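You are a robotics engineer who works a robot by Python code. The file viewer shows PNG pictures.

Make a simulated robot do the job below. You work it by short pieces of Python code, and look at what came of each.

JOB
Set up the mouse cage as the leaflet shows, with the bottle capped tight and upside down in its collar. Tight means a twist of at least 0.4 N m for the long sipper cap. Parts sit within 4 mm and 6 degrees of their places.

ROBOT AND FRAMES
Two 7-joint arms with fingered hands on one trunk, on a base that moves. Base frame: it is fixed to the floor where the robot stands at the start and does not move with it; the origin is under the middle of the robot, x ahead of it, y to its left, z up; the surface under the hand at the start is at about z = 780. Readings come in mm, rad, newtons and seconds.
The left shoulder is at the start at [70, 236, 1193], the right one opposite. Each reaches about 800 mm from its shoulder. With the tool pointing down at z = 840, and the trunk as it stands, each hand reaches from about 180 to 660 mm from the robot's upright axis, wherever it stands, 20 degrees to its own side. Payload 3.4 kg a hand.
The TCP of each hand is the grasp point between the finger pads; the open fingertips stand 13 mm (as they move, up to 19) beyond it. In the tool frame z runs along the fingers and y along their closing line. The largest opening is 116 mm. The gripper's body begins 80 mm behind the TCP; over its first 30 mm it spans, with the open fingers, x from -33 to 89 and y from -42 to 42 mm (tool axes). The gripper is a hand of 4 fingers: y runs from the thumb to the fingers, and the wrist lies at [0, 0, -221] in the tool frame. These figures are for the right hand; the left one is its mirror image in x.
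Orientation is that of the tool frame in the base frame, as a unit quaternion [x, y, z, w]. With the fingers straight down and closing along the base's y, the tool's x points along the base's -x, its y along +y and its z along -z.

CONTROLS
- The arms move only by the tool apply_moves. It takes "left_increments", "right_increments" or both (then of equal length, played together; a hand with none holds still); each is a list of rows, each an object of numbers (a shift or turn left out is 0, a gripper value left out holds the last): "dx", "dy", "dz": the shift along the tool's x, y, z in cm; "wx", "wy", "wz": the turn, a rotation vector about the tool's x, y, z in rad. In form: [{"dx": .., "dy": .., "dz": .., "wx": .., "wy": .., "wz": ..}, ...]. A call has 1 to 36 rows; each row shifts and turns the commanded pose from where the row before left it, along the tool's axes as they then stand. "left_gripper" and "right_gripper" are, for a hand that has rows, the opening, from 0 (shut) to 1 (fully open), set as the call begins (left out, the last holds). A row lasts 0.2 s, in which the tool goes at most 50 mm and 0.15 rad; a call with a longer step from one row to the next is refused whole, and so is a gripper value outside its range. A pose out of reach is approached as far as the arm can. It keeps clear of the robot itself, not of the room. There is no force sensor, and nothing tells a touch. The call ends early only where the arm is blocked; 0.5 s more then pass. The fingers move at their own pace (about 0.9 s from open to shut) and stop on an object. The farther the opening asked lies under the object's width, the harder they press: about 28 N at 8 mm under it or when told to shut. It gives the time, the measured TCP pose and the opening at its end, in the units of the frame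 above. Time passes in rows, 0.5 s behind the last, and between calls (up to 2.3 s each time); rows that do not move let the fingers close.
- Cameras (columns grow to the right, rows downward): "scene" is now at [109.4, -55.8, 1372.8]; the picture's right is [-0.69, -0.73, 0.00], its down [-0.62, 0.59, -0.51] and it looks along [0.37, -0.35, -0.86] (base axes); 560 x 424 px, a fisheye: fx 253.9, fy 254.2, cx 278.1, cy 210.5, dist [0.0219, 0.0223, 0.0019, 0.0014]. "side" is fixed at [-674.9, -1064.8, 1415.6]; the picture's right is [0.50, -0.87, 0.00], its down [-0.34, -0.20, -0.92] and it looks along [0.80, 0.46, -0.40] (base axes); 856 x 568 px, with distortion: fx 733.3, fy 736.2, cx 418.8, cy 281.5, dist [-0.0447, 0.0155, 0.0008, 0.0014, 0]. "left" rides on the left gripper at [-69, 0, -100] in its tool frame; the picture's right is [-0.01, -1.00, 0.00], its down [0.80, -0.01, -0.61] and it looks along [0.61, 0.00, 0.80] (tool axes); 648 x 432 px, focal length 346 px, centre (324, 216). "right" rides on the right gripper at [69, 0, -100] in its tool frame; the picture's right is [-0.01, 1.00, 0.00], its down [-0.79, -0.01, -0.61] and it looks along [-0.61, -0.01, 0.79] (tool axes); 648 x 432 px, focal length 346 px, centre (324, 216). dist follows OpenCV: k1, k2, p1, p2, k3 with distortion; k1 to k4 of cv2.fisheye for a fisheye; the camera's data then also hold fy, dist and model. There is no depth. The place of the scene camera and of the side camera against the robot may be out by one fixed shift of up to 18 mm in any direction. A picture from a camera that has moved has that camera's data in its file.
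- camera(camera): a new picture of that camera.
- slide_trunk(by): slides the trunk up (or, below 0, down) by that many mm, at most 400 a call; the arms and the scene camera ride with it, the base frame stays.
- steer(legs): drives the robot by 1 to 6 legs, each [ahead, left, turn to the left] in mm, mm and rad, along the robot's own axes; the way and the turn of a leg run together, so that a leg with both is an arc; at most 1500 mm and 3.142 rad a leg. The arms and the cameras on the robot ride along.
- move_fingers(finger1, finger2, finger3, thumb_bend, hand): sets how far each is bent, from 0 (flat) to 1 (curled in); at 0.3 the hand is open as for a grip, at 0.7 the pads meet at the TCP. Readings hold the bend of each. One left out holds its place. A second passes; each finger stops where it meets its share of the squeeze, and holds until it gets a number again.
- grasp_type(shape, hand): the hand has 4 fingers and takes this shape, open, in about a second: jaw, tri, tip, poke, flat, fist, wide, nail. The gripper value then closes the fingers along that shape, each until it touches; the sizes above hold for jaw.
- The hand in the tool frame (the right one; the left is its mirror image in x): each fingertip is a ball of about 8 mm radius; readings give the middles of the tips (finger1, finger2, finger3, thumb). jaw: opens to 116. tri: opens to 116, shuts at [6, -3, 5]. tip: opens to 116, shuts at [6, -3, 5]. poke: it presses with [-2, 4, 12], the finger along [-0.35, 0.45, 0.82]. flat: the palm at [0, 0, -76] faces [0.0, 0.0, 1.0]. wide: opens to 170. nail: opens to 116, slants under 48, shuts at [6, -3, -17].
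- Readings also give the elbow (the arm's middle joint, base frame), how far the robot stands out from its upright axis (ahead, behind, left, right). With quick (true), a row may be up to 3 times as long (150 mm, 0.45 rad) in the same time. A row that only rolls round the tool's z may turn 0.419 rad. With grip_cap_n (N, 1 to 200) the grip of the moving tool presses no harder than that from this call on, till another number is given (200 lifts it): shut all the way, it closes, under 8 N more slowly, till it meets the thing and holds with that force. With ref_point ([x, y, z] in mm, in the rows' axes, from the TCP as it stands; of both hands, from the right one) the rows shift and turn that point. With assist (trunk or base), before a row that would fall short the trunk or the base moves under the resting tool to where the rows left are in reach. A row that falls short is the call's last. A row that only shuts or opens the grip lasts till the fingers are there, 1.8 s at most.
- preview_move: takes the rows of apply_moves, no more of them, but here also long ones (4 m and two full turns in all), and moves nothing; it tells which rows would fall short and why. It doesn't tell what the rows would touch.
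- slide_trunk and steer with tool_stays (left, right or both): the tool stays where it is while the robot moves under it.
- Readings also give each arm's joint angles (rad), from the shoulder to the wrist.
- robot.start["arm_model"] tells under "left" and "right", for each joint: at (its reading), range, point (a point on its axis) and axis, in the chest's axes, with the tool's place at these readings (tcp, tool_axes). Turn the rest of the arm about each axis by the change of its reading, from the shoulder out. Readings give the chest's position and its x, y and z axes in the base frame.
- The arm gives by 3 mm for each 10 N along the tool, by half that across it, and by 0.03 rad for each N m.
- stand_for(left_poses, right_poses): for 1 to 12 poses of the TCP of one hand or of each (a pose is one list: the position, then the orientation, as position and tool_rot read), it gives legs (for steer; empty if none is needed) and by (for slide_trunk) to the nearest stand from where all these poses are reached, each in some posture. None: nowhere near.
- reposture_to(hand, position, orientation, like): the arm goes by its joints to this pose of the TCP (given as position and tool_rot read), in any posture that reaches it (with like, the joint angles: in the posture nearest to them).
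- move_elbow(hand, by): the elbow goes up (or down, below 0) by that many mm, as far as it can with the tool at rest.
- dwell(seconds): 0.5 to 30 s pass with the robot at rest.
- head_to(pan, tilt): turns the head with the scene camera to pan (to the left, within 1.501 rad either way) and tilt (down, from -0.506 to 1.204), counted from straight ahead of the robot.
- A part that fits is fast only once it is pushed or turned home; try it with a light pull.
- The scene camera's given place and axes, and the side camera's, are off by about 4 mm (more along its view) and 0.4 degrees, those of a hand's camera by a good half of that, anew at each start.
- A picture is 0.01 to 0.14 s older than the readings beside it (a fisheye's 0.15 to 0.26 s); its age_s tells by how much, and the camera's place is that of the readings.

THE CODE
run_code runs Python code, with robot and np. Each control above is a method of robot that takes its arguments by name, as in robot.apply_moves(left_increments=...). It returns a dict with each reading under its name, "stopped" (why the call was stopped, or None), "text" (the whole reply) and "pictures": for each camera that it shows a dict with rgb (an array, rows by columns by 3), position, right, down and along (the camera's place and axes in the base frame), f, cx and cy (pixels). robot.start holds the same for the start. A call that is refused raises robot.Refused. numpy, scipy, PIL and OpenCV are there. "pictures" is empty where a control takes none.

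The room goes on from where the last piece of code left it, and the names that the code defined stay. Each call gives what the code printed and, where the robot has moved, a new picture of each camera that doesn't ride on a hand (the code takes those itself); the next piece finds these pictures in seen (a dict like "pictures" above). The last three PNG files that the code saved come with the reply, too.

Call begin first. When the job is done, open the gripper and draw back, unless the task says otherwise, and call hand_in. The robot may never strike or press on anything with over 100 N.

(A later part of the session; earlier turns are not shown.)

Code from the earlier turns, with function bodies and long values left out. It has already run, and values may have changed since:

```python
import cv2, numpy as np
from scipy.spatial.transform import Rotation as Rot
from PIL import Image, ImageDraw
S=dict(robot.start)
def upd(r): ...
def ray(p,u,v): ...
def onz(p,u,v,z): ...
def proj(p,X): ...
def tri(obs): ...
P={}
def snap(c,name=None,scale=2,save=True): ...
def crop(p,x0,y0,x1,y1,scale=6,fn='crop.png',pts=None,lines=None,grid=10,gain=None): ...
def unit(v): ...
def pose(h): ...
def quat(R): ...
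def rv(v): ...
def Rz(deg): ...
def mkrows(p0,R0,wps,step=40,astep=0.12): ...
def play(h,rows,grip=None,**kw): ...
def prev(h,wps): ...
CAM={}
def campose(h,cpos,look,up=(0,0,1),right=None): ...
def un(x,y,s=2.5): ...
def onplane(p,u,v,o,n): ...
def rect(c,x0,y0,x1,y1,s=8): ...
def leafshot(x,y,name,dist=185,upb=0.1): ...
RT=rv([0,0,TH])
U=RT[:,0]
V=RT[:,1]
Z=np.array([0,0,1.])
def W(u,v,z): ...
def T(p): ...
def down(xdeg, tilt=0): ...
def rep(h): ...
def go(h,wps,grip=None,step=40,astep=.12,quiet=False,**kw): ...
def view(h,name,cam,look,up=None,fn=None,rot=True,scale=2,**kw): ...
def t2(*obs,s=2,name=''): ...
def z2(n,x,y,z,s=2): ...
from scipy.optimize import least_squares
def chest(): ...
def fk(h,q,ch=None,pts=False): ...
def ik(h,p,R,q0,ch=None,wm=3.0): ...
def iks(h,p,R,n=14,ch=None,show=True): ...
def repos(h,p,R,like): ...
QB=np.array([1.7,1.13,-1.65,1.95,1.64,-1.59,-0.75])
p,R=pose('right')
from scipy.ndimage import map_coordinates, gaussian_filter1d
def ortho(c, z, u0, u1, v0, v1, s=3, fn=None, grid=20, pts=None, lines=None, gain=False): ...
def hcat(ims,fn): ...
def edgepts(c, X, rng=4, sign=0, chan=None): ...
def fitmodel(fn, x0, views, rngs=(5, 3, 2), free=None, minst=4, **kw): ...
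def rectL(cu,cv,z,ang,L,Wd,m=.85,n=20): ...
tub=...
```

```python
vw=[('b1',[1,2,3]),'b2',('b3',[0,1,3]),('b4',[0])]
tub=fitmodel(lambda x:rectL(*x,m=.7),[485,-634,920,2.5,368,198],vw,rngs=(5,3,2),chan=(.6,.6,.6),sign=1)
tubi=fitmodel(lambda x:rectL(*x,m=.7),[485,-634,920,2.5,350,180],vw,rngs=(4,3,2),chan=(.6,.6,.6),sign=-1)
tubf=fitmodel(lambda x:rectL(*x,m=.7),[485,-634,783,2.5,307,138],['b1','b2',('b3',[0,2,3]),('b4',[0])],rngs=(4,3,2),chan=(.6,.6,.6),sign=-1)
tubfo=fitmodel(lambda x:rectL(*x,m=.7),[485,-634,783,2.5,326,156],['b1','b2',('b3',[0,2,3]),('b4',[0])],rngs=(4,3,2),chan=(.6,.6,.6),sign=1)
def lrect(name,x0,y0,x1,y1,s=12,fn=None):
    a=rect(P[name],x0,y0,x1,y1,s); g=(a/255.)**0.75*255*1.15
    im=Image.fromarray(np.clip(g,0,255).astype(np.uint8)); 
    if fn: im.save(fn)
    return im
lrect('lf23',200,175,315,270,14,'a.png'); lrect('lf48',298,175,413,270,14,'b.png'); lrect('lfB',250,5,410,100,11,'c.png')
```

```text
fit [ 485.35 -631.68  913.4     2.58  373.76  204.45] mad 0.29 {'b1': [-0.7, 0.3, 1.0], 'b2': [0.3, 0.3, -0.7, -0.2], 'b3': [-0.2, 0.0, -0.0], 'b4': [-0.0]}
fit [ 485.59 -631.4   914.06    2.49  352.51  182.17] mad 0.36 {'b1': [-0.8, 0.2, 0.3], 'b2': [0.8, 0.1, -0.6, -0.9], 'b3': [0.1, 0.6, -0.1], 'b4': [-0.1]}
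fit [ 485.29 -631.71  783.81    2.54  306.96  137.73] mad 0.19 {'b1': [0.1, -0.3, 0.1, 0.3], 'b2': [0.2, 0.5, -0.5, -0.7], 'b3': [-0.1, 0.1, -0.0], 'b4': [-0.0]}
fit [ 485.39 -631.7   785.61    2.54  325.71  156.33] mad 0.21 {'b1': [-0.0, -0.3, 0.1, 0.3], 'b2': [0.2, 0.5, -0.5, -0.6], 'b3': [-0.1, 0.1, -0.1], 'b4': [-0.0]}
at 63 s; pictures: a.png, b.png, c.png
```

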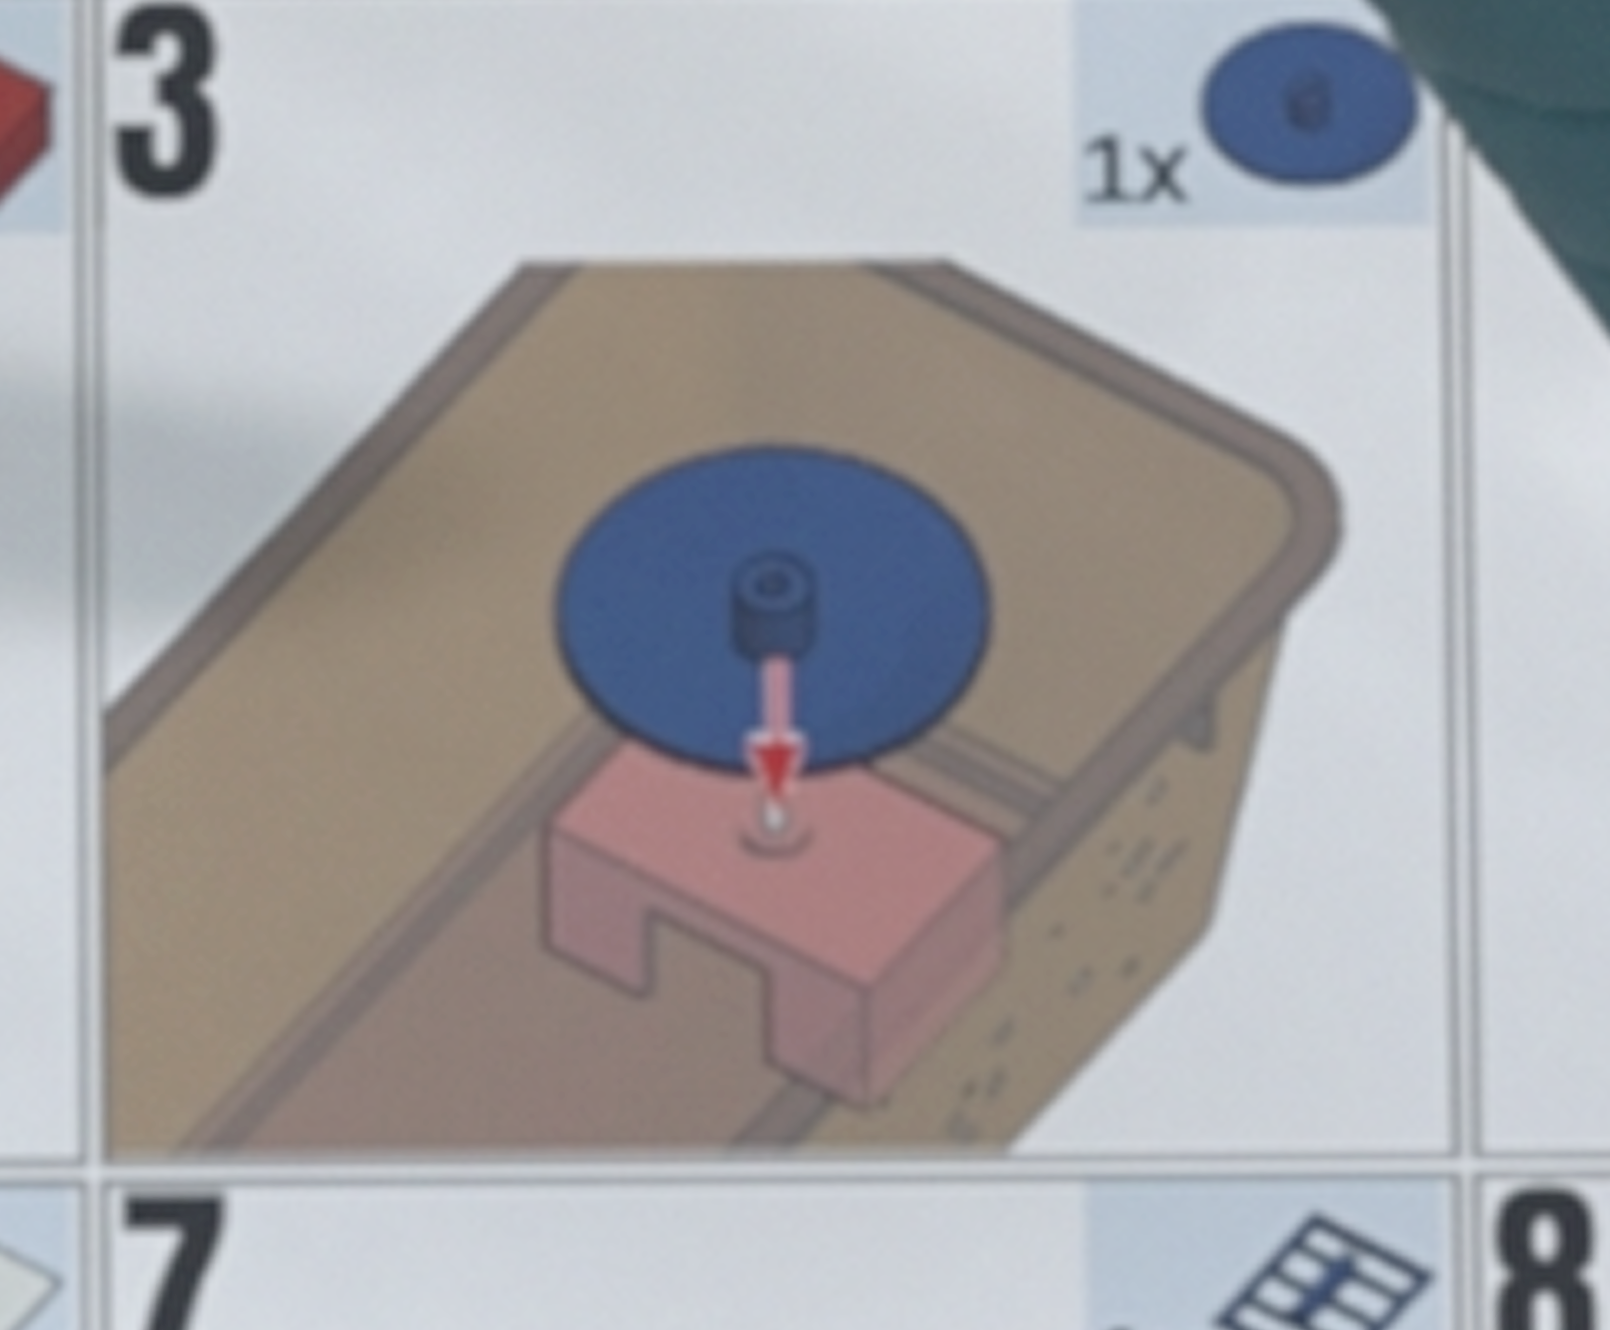

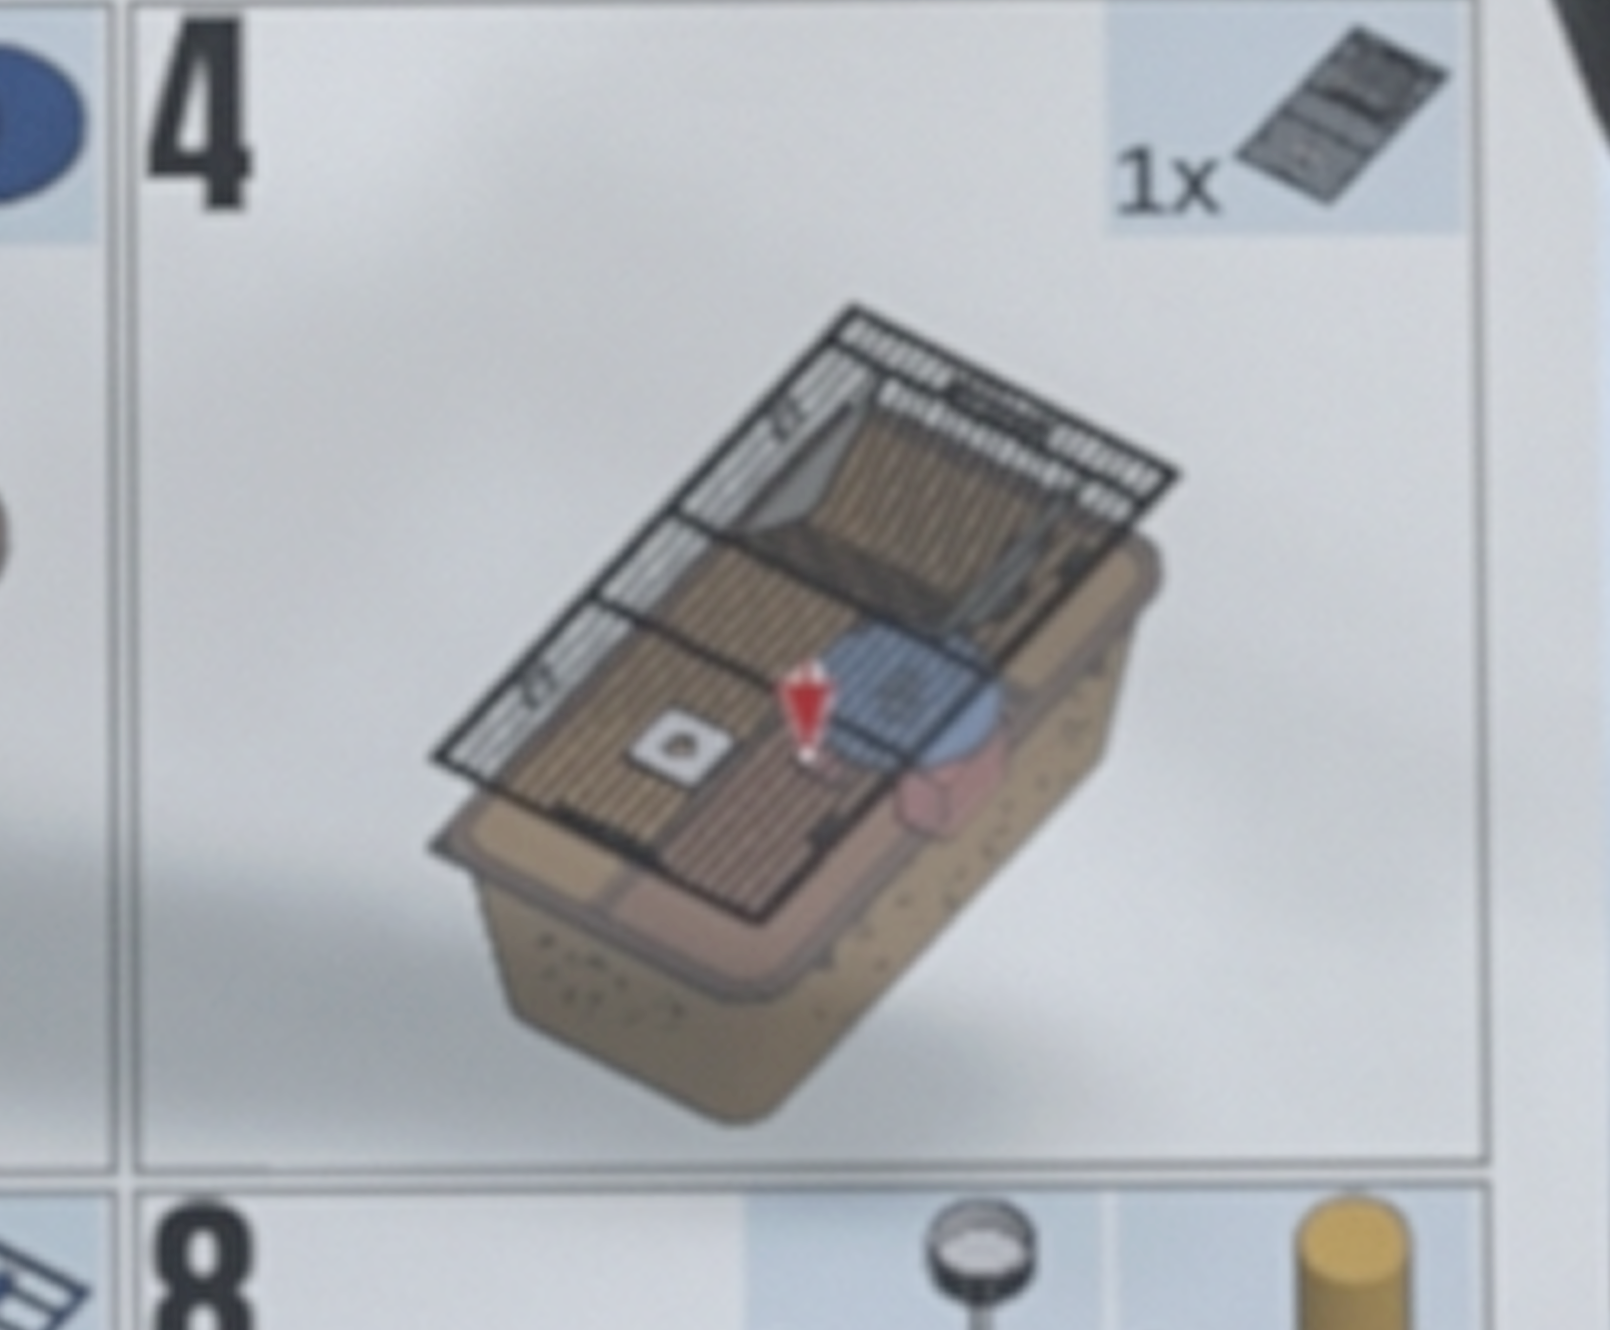

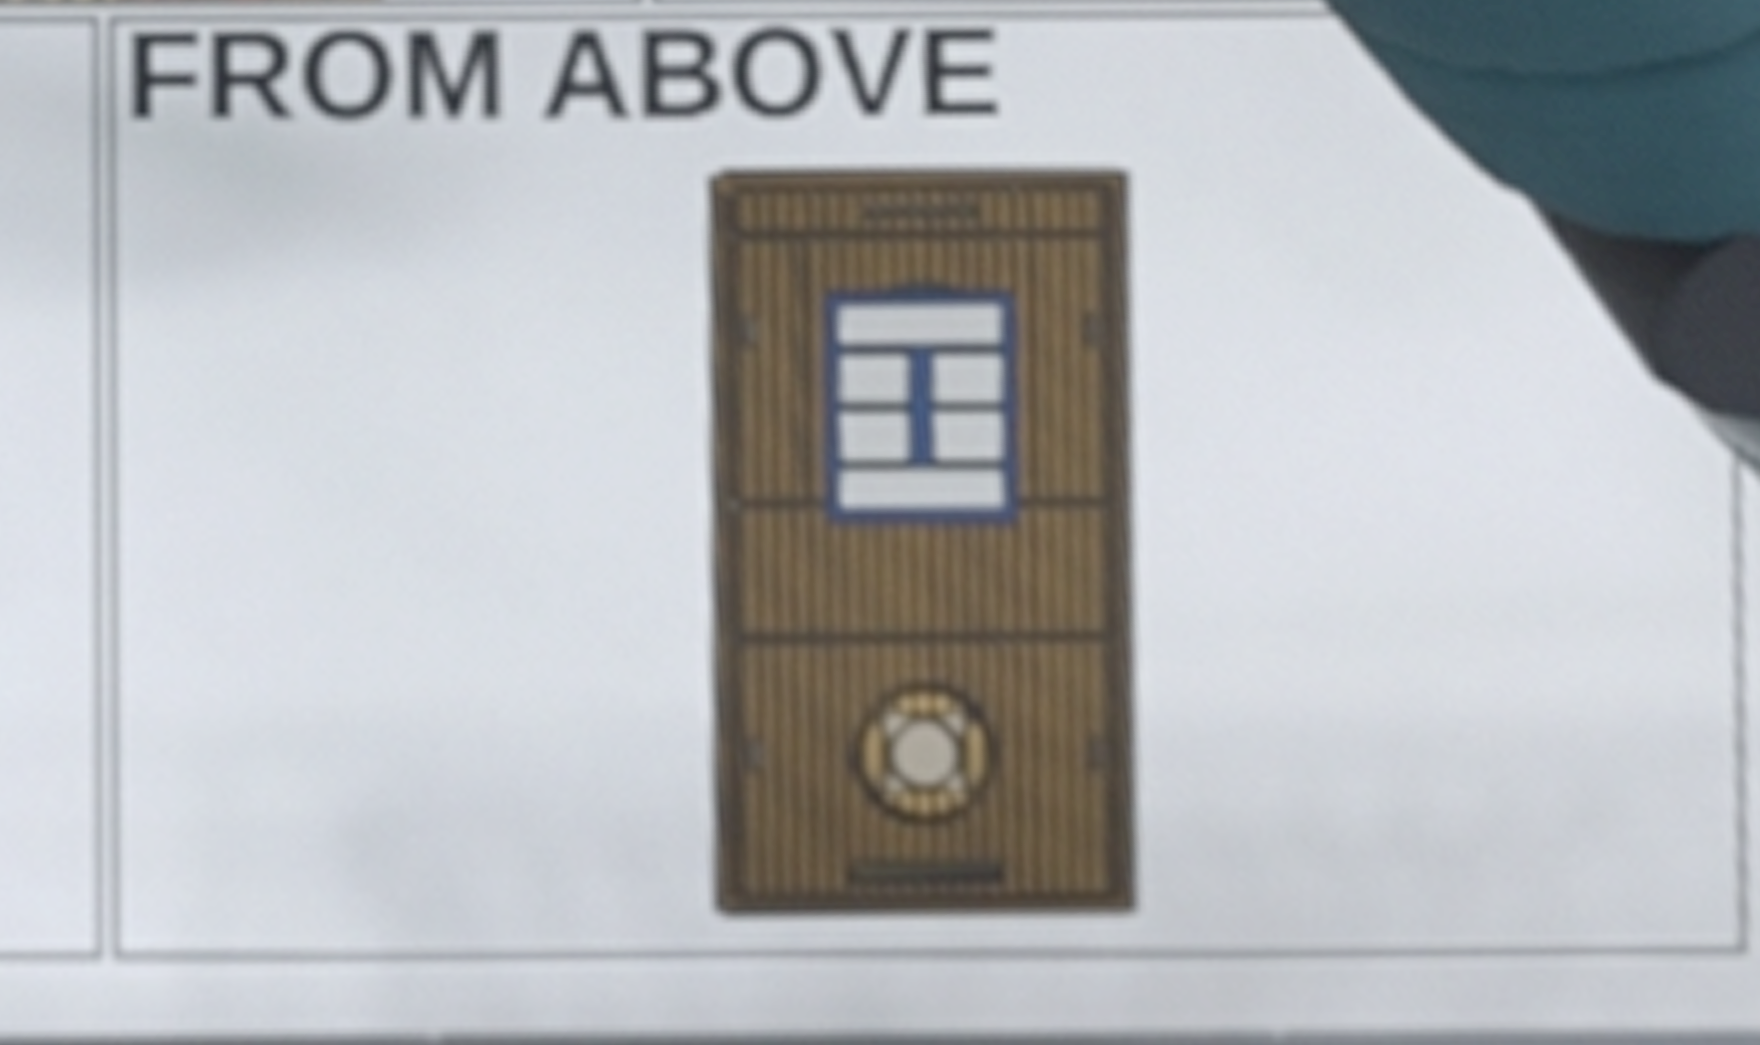

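```python
def cm(c): return np.array(c['position']),np.stack([c['right'],c['down'],c['along']],1)
log=[]
for i,row in enumerate([dict(dx=0),dict(dx=1),dict(dx=1),dict(dy=1),dict(dy=-1),dict(dx=-1),dict(dx=-1),dict(dx=0)]):
    r=upd(robot.apply_moves(right_increments=[row,dict(dx=0)]))
    c=snap('right',f'n{i}',save=False); p,R=pose('right'); cp,M=cm(c); pf,Rf=fk('right',S['right_joint angles'])
    print(row,T(p).round(1),T(cp).round(1),T(pf).round(1),(R.T@(cp-p)).round(1),np.degrees(Rot.from_matrix(R.T@M@CAM['right'][1].T).as_rotvec()).round(2),np.degrees(Rot.from_matrix(M@CAM['right'][1].T@down(180).T).as_rotvec()).round(2),list(r['pictures'].keys()))
g=lambda n:cv2.cvtColor(P[n]['rgb'],cv2.COLOR_RGB2GRAY).astype(np.float32)[0:330,200:450]
for i in range(1,8): print(i,np.round(cv2.phaseCorrelate(g('n0'),g(f'n{i}'))[0],2), (proj(P[f'n{i}'],W(600,-420,795))-proj(P['n0'],W(600,-420,795))).round(2))
```

```text
{'dx': 0} [ 467.1 -453.5 1034.2] [ 397.4 -452.7 1133.2] [ 464.3 -451.7 1035.9] [ 69.6   0.5 -99. ] [-0.02 -0.05  0.04] [-0.22 -0.02 -0.01] []
{'dx': 1} [ 457.7 -452.1 1034.3] [ 387.9 -451.9 1133.4] [ 454.6 -450.7 1035.6] [ 69.7  -0.2 -99.1] [ 0.03 -0.1   0.01] [-0.28 -0.05  0.02] []
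{'dx': 1} [ 447.  -453.5 1035. ] [ 376.1 -452.1 1135.2] [ 444.3 -451.6 1036.1] [  70.6    1.1 -100.4] [ 0.02 -0.01  0.09] [-0.27 -0.08 -0.05] []
{'dy': 1} [ 447.2 -440.7 1036.4] [ 376.  -440.3 1134.7] [ 444.3 -440.4 1036.7] [ 71.2   0.1 -98.3] [ 0.12 -0.02 -0.01] [-0.35  0.06  0.04] []
{'dy': -1} [ 447.  -453.3 1035.6] [ 377.1 -452.  1133.3] [ 444.2 -451.6 1035.8] [ 69.6   1.  -97.9] [ 0.07  0.02 -0.01] [-0.19 -0.05 -0.08] []
{'dx': -1} [ 456.9 -451.6 1035.2] [ 388.5 -451.4 1134.3] [ 454.5 -450.5 1035.8] [ 68.5  -0.2 -99. ] [-0.03 -0.12  0.08] [-0.22  0.03 -0.05] []
{'dx': -1} [ 466.3 -452.2 1035.9] [ 395.8 -451.4 1134.2] [ 464.3 -450.6 1036.5] [ 70.5   0.6 -98.3] [0.06 0.01 0.04] [-0.17  0.05 -0.01] []
{'dx': 0} [ 466.5 -452.1 1035.7] [ 396.  -451.2 1134. ] [ 464.4 -450.4 1035.9] [ 70.4   0.7 -98.3] [0.06 0.01 0.04] [-0.16  0.05 -0.  ] []
1 [-1.68  8.34] [-0.9   6.75]
2 [-3.29 16.76] [-1.15 14.34]
3 [-13.47  17.06] [-10.94  15.39]
4 [-3.5  16.97] [-1.35 14.76]
5 [-1.93  9.38] [-1.35  6.44]
6 [-1.06  0.43] [-1.4   1.26]
7 [-1.17  0.39] [-1.59  1.16]
at 68 s; pictures: scene, side
```

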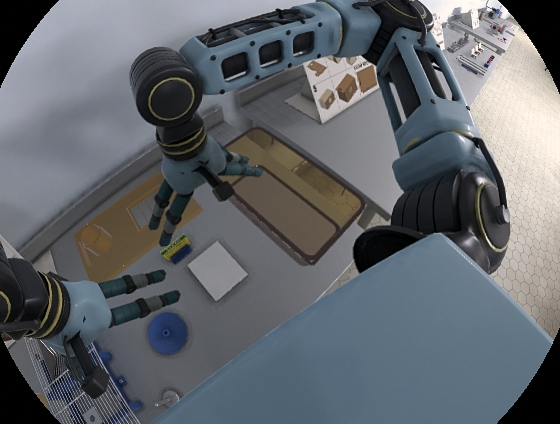

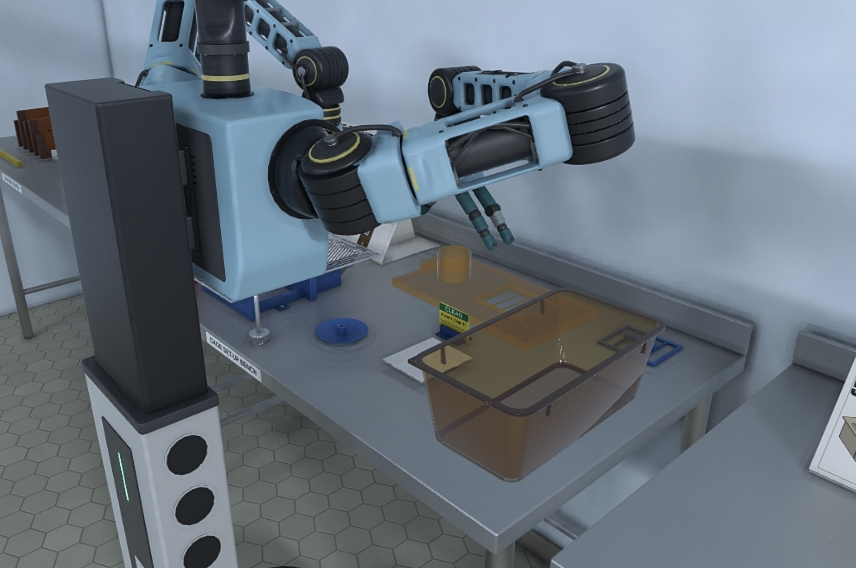

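```python
CAMN={'left':(np.array([-69.,0,-100]),CAM['left'][1]),'right':(np.array([69.,0,-100]),CAM['right'][1])}
COR={'left':np.zeros(6),'right':np.zeros(6)}
def snap(c,name=None,scale=2,save=False,fn=None):
    p=robot.camera(camera=c)['pictures'][c]
    if c in('left','right'):
        p['hand']=c; p['raw']=cm(p); p['tcp']=pose(c); p['q']=np.array(S[c+'_joint angles']); fixcam(p)
    if name: P[name]=p
    if fn:
        h,w=p['rgb'].shape[:2]; Image.fromarray(p['rgb']).resize((int(w*scale),int(h*scale)),Image.LANCZOS).save(fn)
    return p
def fixcam(p,cor=None):
    h=p['hand']; cor=COR[h] if cor is None else cor
    cp,M=p['raw']; o,Mo=CAMN[h]
    R=Rot.from_matrix(M@Mo.T).as_matrix(); t=cp-R@o
    if 'tcp' in p:
        t2_,R2=p['tcp']; R=R@rv(.5*Rot.from_matrix(R.T@R2).as_rotvec()); t=(cp-R@o+t2_)/2
    p['tool']=(t,R)
    M=R@rv(cor[3:])@Mo; p['position']=t+R@(o+cor[:3]); p['right'],p['down'],p['along']=M.T
def check(h,wps,q0=None,verbose=True):
    q=np.array(S[h+'_joint angles']) if q0 is None else q0; p0,R0=pose(h) if q0 is None else fk(h,q0); worst=(9,0)
    for w in wps:
        p1,R1=np.array(w[0]),(R0 if w[1] is None else w[1]); rvec=Rot.from_matrix(R0.T@R1).as_rotvec()
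        n=int(max(1,np.linalg.norm(p1-p0)/100,np.linalg.norm(rvec)/.4))+1
        for i in range(1,n+1):
            q,e,m=ik(h,p0+(p1-p0)*i/n,R0@rv(rvec*i/n),q); worst=(min(worst[0],m),max(worst[1],e))
        p0,R0=p1,R1
        if verbose: print('  chk',T(p1).round(),q.round(2),'m %.2f e %.1f'%(m,e))
    return worst
# mean nominal mount from logs
def lookpose(h,tgt,dist,yaw,tilt,offax=8):
    # camera azimuth: yaw=0 camera on near side looking +u; tilt = angle of view from vertical
    d=RT@Rz(yaw)@np.array([np.sin(np.radians(tilt)),0,-np.cos(np.radians(tilt))]); f=RT@Rz(yaw)@np.array([1.,0,0])
    cp=W(*tgt)-dist*d
    a=np.radians(tilt+offax); d2=RT@Rz(yaw)@np.array([np.sin(a),0,-np.cos(a)])
    return campose(h,cp,cp+d2,right=np.cross(Z,f))
FT=(461.5,-400,795)
cal=[(320,0,5),(320,0,30),(330,50,25),(330,90,25),(330,130,25),(320,90,5),(320,-45,25),(330,-80,25),(320,-70,5)]
wps=[lookpose('right',FT,*c) for c in cal]
print(check('right',wps))
```

```text
chk [ 455. -401.  995.] [ 1.71  0.53 -1.72  1.8   2.07 -1.6  -0.33] m 0.41 e 0.0
  chk [ 372. -401.  973.] [ 1.81  0.6  -1.76  2.44  1.65 -1.39  0.24] m 0.07 e 0.1
  chk [ 412. -460.  990.] [ 1.83  0.82 -1.76  2.37  1.75 -1.51 -0.93] m 0.14 e 0.1
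  chk [ 462. -478.  990.] [ 1.82  0.84 -1.77  2.25  1.68 -1.53 -1.77] m 0.27 e 0.0
  chk [ 512. -459.  990.] [ 1.78  0.74 -1.75  2.07  1.63 -1.51 -2.54] m 0.44 e 0.0
  chk [ 462. -406.  995.] [ 2.    0.22 -1.94  1.92  1.89 -1.62 -1.59] m 0.39 e 0.0
  chk [ 409. -348.  980.] [ 1.75  0.46 -1.7   2.18  1.72 -1.38  0.9 ] m 0.33 e 0.0
  chk [ 447. -323.  990.] [ 1.76  0.38 -1.68  2.03  1.72 -1.38  1.44] m 0.48 e 0.0
  chk [ 459. -395.  995.] [ 1.43  0.88 -1.42  2.16  1.78 -1.32  0.89] m 0.35 e 0.0
(np.float64(0.06857461110450203), np.float64(0.07597180810883834))
at 68 s; pictures: none, as the robot has not moved
```

```python
go('left',(W(430,60,1080),down(0)))
for i,w in enumerate(wps):
    go('right',w,quiet=True); snap('right',f'cr{i}')
rep('right')
go('right',(W(470,-520,1060),down(180)))
ims=[Image.fromarray(P[f'cr{i}']['rgb']) for i in range(9)]
o=Image.new('RGB',(648*3,432*3))
for i,m in enumerate(ims): o.paste(m,(648*(i%3),432*(i//3)))
o.resize((1458,972)).save('a.png')
```

```text
err [ 1.3  0.8 -1.2] [-0.26  0.19 -0.19] left T [ 431.3   60.8 1078.8] x [ 1.    -0.003 -0.003] z [-0.003 -0.005 -1.   ] gap 168.5 q [ 2.5   1.74 -2.06  2.21 -1.41  2.    2.11] elb [ 179.  176. 1171.]
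right T [ 457.6 -397.4  994.9] x [-0.325  0.852  0.41 ] z [-0.136  0.387 -0.912] gap 170.0 q [ 2.01  0.84 -2.03  2.18  2.05 -0.99  0.77] elb [ 363. -754. 1271.]
err [0.6 1.5 1.9] [ 0.06  0.36 -0.08] right T [ 470.6 -518.5 1061.9] x [-1.     0.001  0.006] z [-0.006  0.001 -1.   ] gap 170.0 q [ 2.16  1.01 -1.88  2.22  1.93 -1.54 -0.41] elb [ 323. -787. 1282.]
at 92 s; pictures: scene, side, a.png
```

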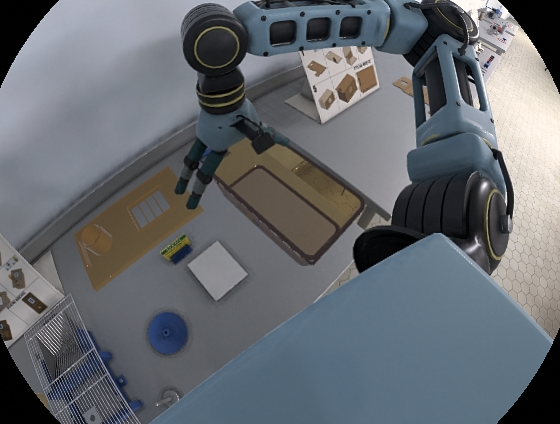

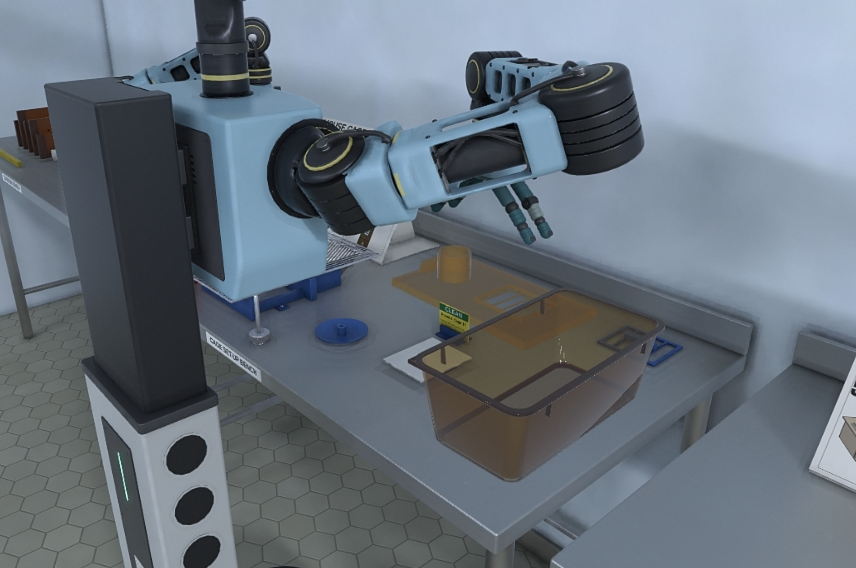

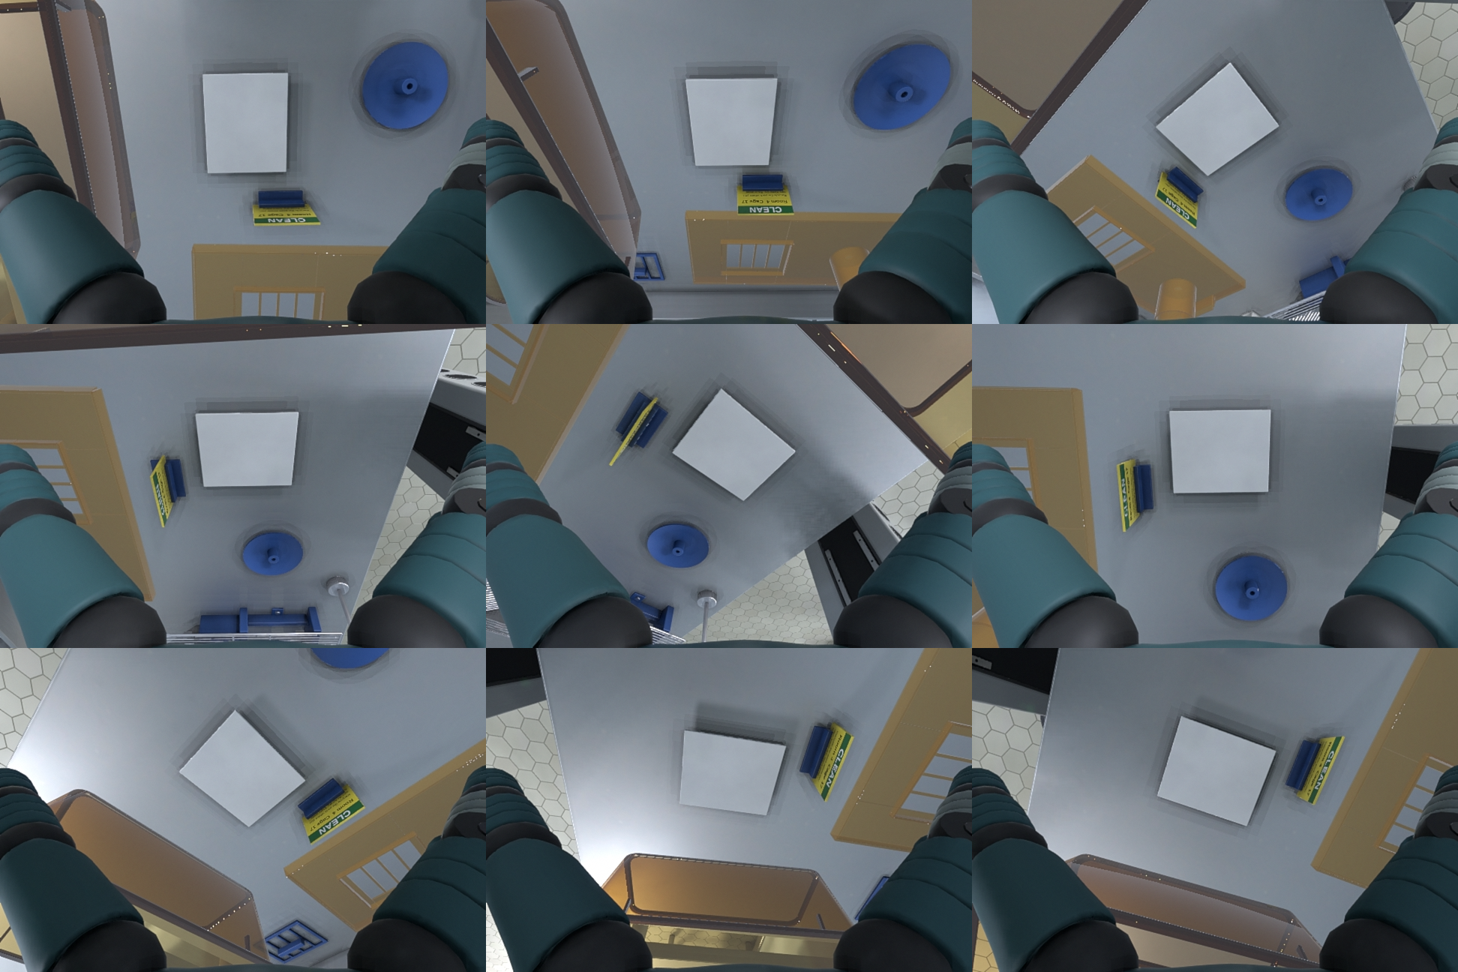

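```python
def calib(h,names,fn,x0,**kw):
    x=np.array(x0,float); cor=COR[h].copy(); n=len(x)
    for rg in(6,3,2):
        for nm in names: fixcam(P[nm],cor)
        data=[]
        for nm in names:
            for i,L in enumerate(fn(x)):
                e,nn,st=edgepts(nm,L,rg,**kw); ok=np.isfinite(e[:,0])&(st>6)
                if ok.sum()>3: data.append((nm,i,ok,e[ok],nn[ok]))
        def res(y,split=False):
            for nm in names: fixcam(P[nm],y[n:]*[1,1,1,.001,.001,.001])
            Ls=fn(y[:n]); r=[((np.atleast_2d(proj(P[nm],Ls[i][ok]@RT.T))-e)*nn).sum(1) for nm,i,ok,e,nn in data]
            return r if split else np.concatenate(r+[y[n:n+3]*.8,y[n+3:]*.5])
        s=least_squares(res,np.r_[x,cor*[1,1,1,1000,1000,1000]],loss='soft_l1',f_scale=1.); x=s.x[:n]; cor=s.x[n:]*[1,1,1,.001,.001,.001]
    rr=res(s.x,True); d={}
    for (n_,i,*_),r in zip(data,rr): d.setdefault(n_,[]).append(round(float(np.median(r)),1))
    print(x.round(2),'cor',cor[:3].round(2),np.degrees(cor[3:]).round(2),'mad',np.median(np.abs(s.fun)).round(2),d)
    return x,cor
names=[f'cr{i}' for i in range(9)]
print(np.mean([P[n]['tcp'][1].T@(P[n]['raw'][0]-P[n]['tcp'][0]) for n in names],0), np.degrees(np.mean([Rot.from_matrix(P[n]['tcp'][1].T@P[n]['raw'][1]@CAMN['right'][1].T).as_rotvec() for n in names],0)))
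filt,cor=calib('right',names,lambda x:rectL(*x),[461.5,-400,795,0,120,100],chan=(.6,.6,.6),sign=-1)
```

```text
[ 69.08    0.666 -99.346] [-0.002  0.02   0.054]
[ 458.67 -400.38  794.56    0.74  120.16  100.33] cor [ 1.88 -1.43 -0.19] [-0.01  0.26 -0.01] mad 0.24 {'cr0': [-0.3, -0.3, 0.5, 0.5], 'cr1': [-0.3, 0.0, 0.0, 0.1], 'cr2': [-0.3, -0.0, 0.1, -0.1], 'cr3': [-0.2, 0.2, -0.1, -0.8], 'cr4': [0.8, -0.4, -0.9, -0.1], 'cr5': [-0.3, 0.4, 0.2, -0.3], 'cr6': [0.4, 0.2, -0.2, 0.1], 'cr7': [0.3, -0.3, -0.3, 0.4], 'cr8': [0.0, 0.1, 0.2, 0.3]}
at 92 s; pictures: none, as the robot has not moved
```

```python
for n in list(P):
    if 'raw' not in P[n] and n[0] in 'abnl' :
        P[n]['hand']='right' if n[0] in 'bn' else 'left'; P[n]['raw']=cm(P[n])
filt,cor=calib('right',names+['b2','b3','b7'],lambda x:rectL(*x),filt,chan=(.6,.6,.6),sign=-1)
COR['right']=cor
def fixall():
    for n,p in P.items():
        if 'raw' in p: fixcam(p)
fixall()
tub=fitmodel(lambda x:rectL(*x,m=.7),tub,vw,rngs=(4,3,2),chan=(.6,.6,.6),sign=1)
tubf=fitmodel(lambda x:rectL(*x,m=.7),tubf,['b1','b2',('b3',[0,2,3]),('b4',[0])],rngs=(4,3,2),chan=(.6,.6,.6),sign=-1)
d=P['d0']
print('tab corner',T(onz(d,498,540,780)),'leg FR top',T(onz(d,505,560,735)),'leg FL foot',T(onz(d,175,505,0)),'next table leg',T(onz(d,150,474,0)))
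print('next table corner',T(onz(d,551,562,780)), 'left corner',T(onz(d,102,254,780)))
for z in(200,250,300): print(z,'base front (start pose)',onz(d,252,560,z).round(),onz(d,170,512,z).round(),onz(d,141,531,z).round(), 'rear', z2('b1',718,60,z),z2('b1',1030,60,z))
crop(P['d0'],60,380,360,568,4,'a.png',grid=20)
```

```text
[ 458.66 -400.37  794.41    0.62  120.68  100.69] cor [ 3.35 -2.35 -0.5 ] [-0.22  0.07  0.06] mad 0.25 {'cr0': [-0.2, -0.2, 0.5, 0.5], 'cr1': [-0.4, 0.1, 0.0, 0.1], 'cr2': [-0.2, -0.1, 0.2, -0.1], 'cr3': [-0.1, 0.1, -0.1, -0.9], 'cr4': [0.8, -0.3, -1.0, -0.1], 'cr5': [-0.3, 0.4, 0.2, -0.3], 'cr6': [0.3, 0.2, -0.2, 0.0], 'cr7': [0.3, -0.3, -0.2, 0.3], 'cr8': [0.1, 0.1, 0.2, 0.3], 'b2': [0.4, 0.1, -0.2, -0.6], 'b3': [-0.2, -0.4, 0.3, 0.3], 'b7': [-0.4, 0.3, -0.1, 0.2]}
fit [ 482.16 -632.62  915.69    2.36  373.35  204.07] mad 0.21 {'b1': [-0.1, 0.3, 0.2], 'b2': [0.0, 0.6, -0.8, -0.9], 'b3': [-0.3, -0.1, 0.0], 'b4': [0.1]}
fit [ 481.98 -632.83  786.15    2.37  306.78  137.32] mad 0.19 {'b1': [0.0, -0.3, 0.2, 0.0], 'b2': [0.1, 0.4, -0.4, -0.8], 'b3': [-0.2, 0.0, 0.3], 'b4': [0.0]}
tab corner [ 223.072 -775.843  780.   ] leg FR top [ 241.182 -773.764  735.   ] leg FL foot [281.15 483.13   0.  ] next table leg [284.947 665.878   0.   ]
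next table corner [ 242.452 -841.518  780.   ] left corner [215.898 506.979 780.   ]
200 base front (start pose) [ 221. -120.  200.] [240. 159. 200.] [158. 168. 200.] rear [ -15.8 -539.2  200. ] [-13.8 -92.9 200. ]
250 base front (start pose) [ 185. -159.  250.] [202. 109. 250.] [124. 117. 250.] rear [   5.6 -544.1  250. ] [   7.6 -119.4  250. ]
300 base front (start pose) [ 148. -198.  300.] [165.  58. 300.] [ 90.  67. 300.] rear [  27.1 -549.   300. ] [  28.9 -146.   300. ]
at 92 s; pictures: a.png
```

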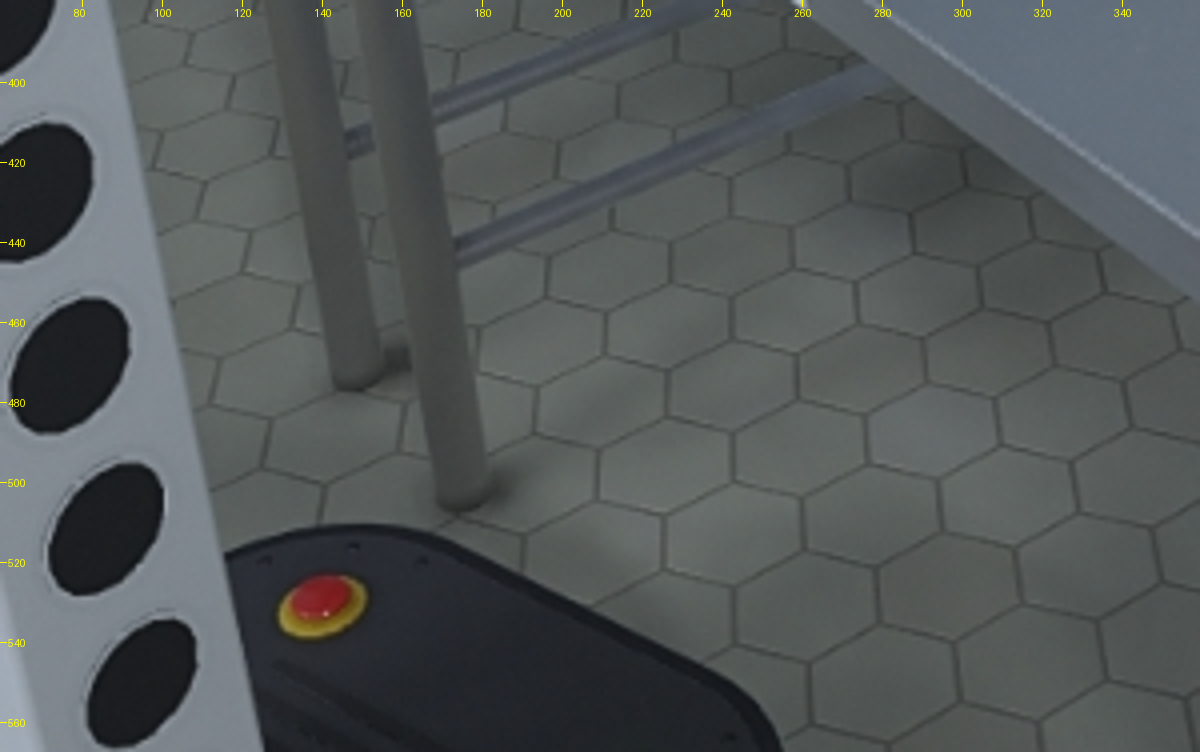

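```python
FT=(458.7,-400.4,795)
upd(robot.grasp_type(shape='jaw',hand='right'))
go('right',(W(455,-400,1000),down(180,-20)),quiet=True)
for i,c in enumerate([(190,0,12,14),(190,60,12,14),(190,110,12,14),(190,-50,12,14)]):
    w=lookpose('right',FT,*c); print(T(w[0]).round()); go('right',w,quiet=True); snap('right',f'cr{9+i}')
go('right',[(W(455,-400,1010),None),(W(480,-700,1060),down(180))])
names=[f'cr{i}' for i in range(13)]
filt,cor=calib('right',names+['b2','b3','b7'],lambda x:rectL(*x,m=.7),filt,chan=(.6,.6,.6),sign=-1)
COR['right']=cor; fixall()
upd(robot.grasp_type(shape='jaw',hand='left'))
calL=[(430,0,15,12),(330,0,5,12),(330,-50,20,12),(330,-100,20,12),(190,-100,12,14),(190,-50,12,14),(190,0,12,14),(190,25,12,14),(330,25,25,12)]
wps=[(W(450,-250,1080),down(0))]+[lookpose('left',FT,*c) for c in calL]
print(check('left',wps))
```

```text
[ 467. -401.  870.]
[ 464. -393.  870.]
[ 456. -392.  870.]
[ 464. -407.  870.]
err [-1.   0.3 -2.1] [ 0.34  0.05 -0.19] right T [ 479.  -699.7 1057.9] x [-1.     0.003  0.001] z [-0.001  0.006 -1.   ] gap 115.6 q [ 2.07  1.53 -1.8   2.1   1.73 -1.78 -0.98] elb [ 216. -840. 1208.]
[ 458.53 -400.2   794.15    0.71  120.52  100.47] cor [ 3.77 -3.22  0.66] [-0.33 -0.06 -0.07] mad 0.25 {'cr0': [-0.2, -0.1, 0.5, 0.2], 'cr1': [-0.5, 0.2, 0.1, -0.1], 'cr2': [-0.3, -0.0, 0.3, -0.4], 'cr3': [-0.2, 0.2, 0.1, -1.1], 'cr4': [0.6, -0.2, -0.9, -0.4], 'cr5': [-0.4, 0.7, 0.4, -0.7], 'cr6': [0.2, 0.4, -0.1, -0.1], 'cr7': [0.1, -0.2, -0.0, 0.1], 'cr8': [-0.0, 0.1, 0.4, 0.2], 'cr9': [0.3, -0.5, -0.2, 0.9], 'cr10': [0.3, -0.1, -0.3, 0.0], 'cr11': [-0.2, -0.4, -0.0, 0.6], 'cr12': [0.2, 0.2, 0.1, 0.0], 'b2': [0.3, -0.2, -0.3, -0.5], 'b3': [-0.3, -0.5, 0.3, 0.2], 'b7': [-0.4, 0.7, -0.2, -0.2]}
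  chk [ 450. -250. 1080.] [ 2.35  0.58 -1.97  2.13 -0.98  1.33  2.92] m 0.09 e 0.0
  chk [ 399. -401. 1098.] [ 2.46 -0.   -1.96  1.72 -0.49  1.26  2.86] m 0.14 e 0.0
  chk [ 461. -401. 1004.] [ 1.99 -0.03 -1.99  1.43 -0.72  1.36  2.76] m 0.24 e 0.0
  chk [ 425. -361.  998.] [ 1.98  0.14 -1.83  1.89 -1.17  1.34  2.32] m 0.54 e 0.0
  chk [ 467. -349.  998.] [ 1.92  0.18 -1.81  1.84 -1.29  1.42  1.4 ] m 0.58 e 0.0
  chk [ 456. -410.  868.] [ 1.48 -0.14 -1.84  1.49 -1.66  1.51  1.47] m 0.27 e 0.0
  chk [ 464. -408.  868.] [ 1.46 -0.1  -1.81  1.38 -1.52  1.49  2.18] m 0.30 e 0.0
  chk [ 468. -401.  868.] [ 1.5   0.02 -1.85  1.47 -1.41  1.32  2.97] m 0.03 e 0.1
  chk [ 468. -397.  868.] [ 2.07 -0.27 -2.45  1.57 -0.49  0.72  3.  ] m 0.00 e 0.1
  chk [ 396. -431.  992.] [ 2.77 -0.4  -2.23  1.84 -0.05  0.76  3.  ] m 0.00 e 11.6
(np.float64(5.551115123125783e-17), np.float64(11.575252236548723))
at 110 s; pictures: scene, side
```

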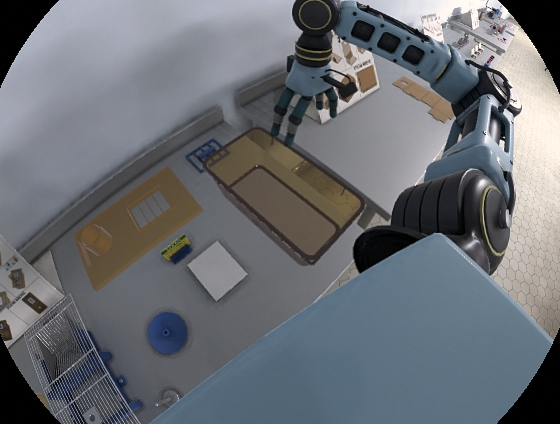

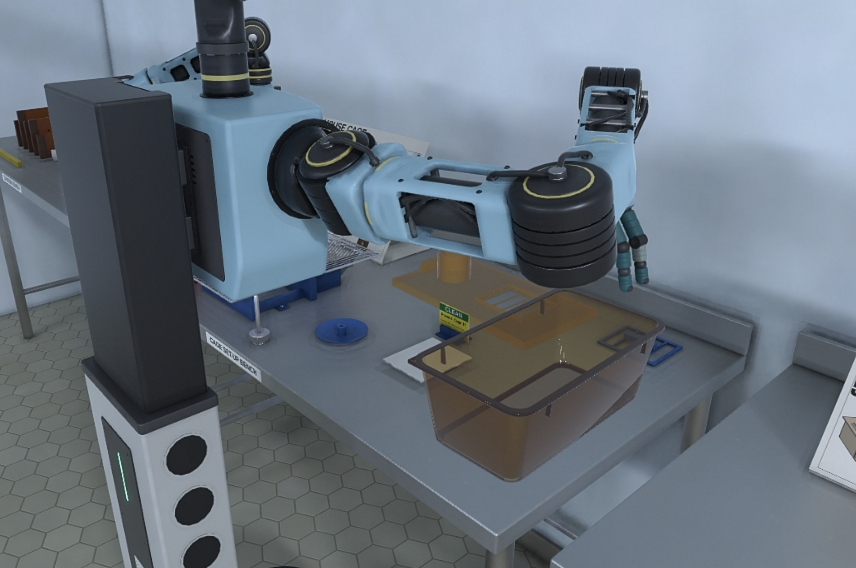

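```python
go('left',(W(480,-60,1090),down(0)))
repos('left',W(500,-80,1090),down(0),QB)
calL=[(430,0,15,12),(330,0,5,12),(330,-50,20,12),(330,-100,20,12),(190,-100,12,14),(190,-50,12,14),(190,0,12,14),(190,50,12,14),(330,50,15,12)]
wps=[(W(480,-250,1080),down(0))]+[lookpose('left',FT,*c) for c in calL]
print(check('left',wps))
```

```text
err [ 2.   0.5 -0.2] [0.19 0.26 0.39] left T [ 482.   -59.5 1089.8] x [ 1.     0.007 -0.005] z [-0.005  0.003 -1.   ] gap 115.8 q [ 2.35  1.24 -2.02  2.16 -1.21  1.69  2.46] elb [ 270.  153. 1267.]
like [ 2.02  1.16 -1.69  2.09  1.87 -1.74 -0.63] 0.0 0.27
left T [ 500.4  -79.8 1089.7] x [ 1.    -0.001  0.002] z [ 0.002  0.    -1.   ] gap 115.8 q [ 1.97  1.17 -1.62  2.09  1.87 -1.77 -0.62] elb [ 303.  146. 1247.]
  chk [ 480. -250. 1080.] [ 2.01  0.63 -1.67  2.03  1.96 -1.56 -0.19] m 0.45 e 0.0
  chk [ 399. -401. 1098.] [ 1.96  0.09 -1.53  1.73  2.15 -1.57  0.07] m 0.44 e 0.0
  chk [ 461. -401. 1004.] [ 1.68  0.05 -1.64  1.44  2.03 -1.59 -0.2 ] m 0.41 e 0.0
  chk [ 425. -361.  998.] [ 1.84  0.17 -1.71  1.9   1.86 -1.46 -0.77] m 0.54 e 0.0
  chk [ 467. -349.  998.] [ 1.85  0.2  -1.74  1.84  1.79 -1.48 -1.72] m 0.52 e 0.0
  chk [ 456. -410.  868.] [ 1.44 -0.12 -1.8   1.51  1.44 -1.55 -1.66] m 0.28 e 0.0
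  chk [ 464. -408.  868.] [ 1.41 -0.09 -1.76  1.39  1.56 -1.54 -0.95] m 0.31 e 0.0
  chk [ 468. -401.  868.] [ 1.37  0.05 -1.7   1.48  1.58 -1.44 -0.15] m 0.46 e 0.0
  chk [ 466. -394.  868.] [ 1.31  0.22 -1.65  1.69  1.45 -1.33  0.77] m 0.62 e 0.0
  chk [ 437. -427. 1001.] [ 1.7   0.11 -1.61  1.75  1.8  -1.39  0.91] m 0.51 e 0.0
(np.float64(0.2791112198654959), np.float64(0.03913836353300773))
at 115 s; pictures: scene, side
```

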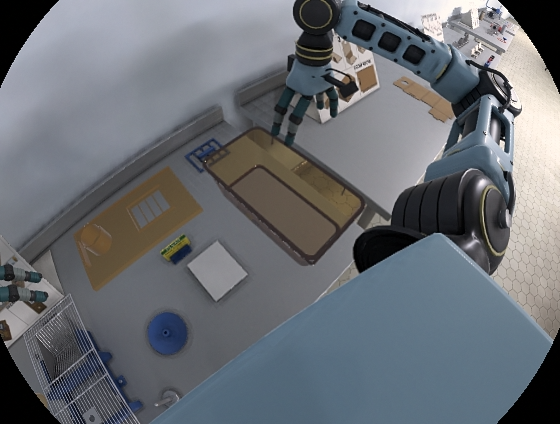

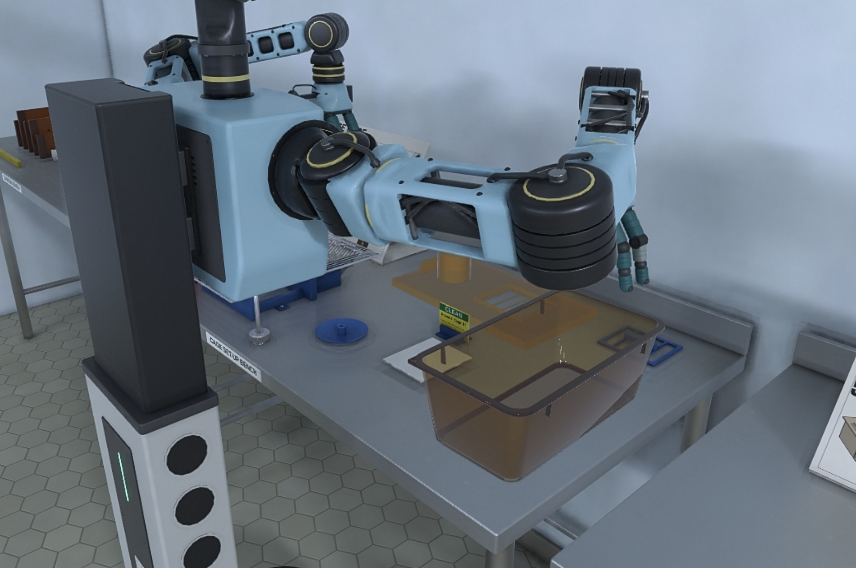

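```python
go('left',wps[0],quiet=True)
for i,w in enumerate(wps[1:]):
    go('left',w,quiet=True); snap('left',f'cl{i}')
go('left',(W(450,-150,1060),down(0)))
namesL=[f'cl{i}' for i in range(9)]
fl,cor=calib('left',namesL,lambda x:rectL(*x,m=.7),filt,chan=(.6,.6,.6),sign=-1)
COR['left']=cor; fixall()
# check with the fingertips
for h,n in(('left','cl1'),('right','cr9')):
    c=P[n]; t,R=c['tool']; pts=proj(c,np.array([[19,66,5],[-19,66,5],[-19,-66,5],[19,-66,5]])@R.T+t); print(pts)
    crop(c,60,90,600,320,3,f'{h}.png',pts=pts,grid=20)
```

```text
err [-0.3 -1.1  1. ] [-0.08 -0.24 -0.19] left T [ 449.7 -151.1 1061. ] x [ 1.    -0.003  0.004] z [ 0.004 -0.001 -1.   ] gap 115.8 q [ 1.74  1.06 -1.42  2.32  1.83 -1.72 -0.29] elb [ 335.  129. 1229.]
[ 459.33 -400.7   793.87    0.44  120.74  100.62] cor [ 2.66 -0.29  1.17] [ 0.34  0.2  -0.07] mad 0.34 {'cl0': [0.7, 0.1, -1.0, -0.1], 'cl1': [-0.0, 0.4, 0.2, -0.4], 'cl2': [0.3, 0.1, -0.5, -0.1], 'cl3': [-0.3, 0.3, 0.3, -0.4], 'cl4': [0.3, -0.2, -0.4, -0.3], 'cl5': [-0.7, -1.2, 0.4, 0.7], 'cl6': [-0.4, 0.4, -0.0], 'cl7': [0.2, 0.4, 0.2, -0.2], 'cl8': [0.2, -0.8, 0.2, 1.1]}
[[149.443 226.942]
 [114.088 134.875]
 [524.988 137.842]
 [489.635 228.63 ]]
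[[530.584 152.292]
 [496.789 238.23 ]
 [167.245 241.014]
 [135.18  155.575]]
at 136 s; pictures: scene, side, left.png, right.png
```

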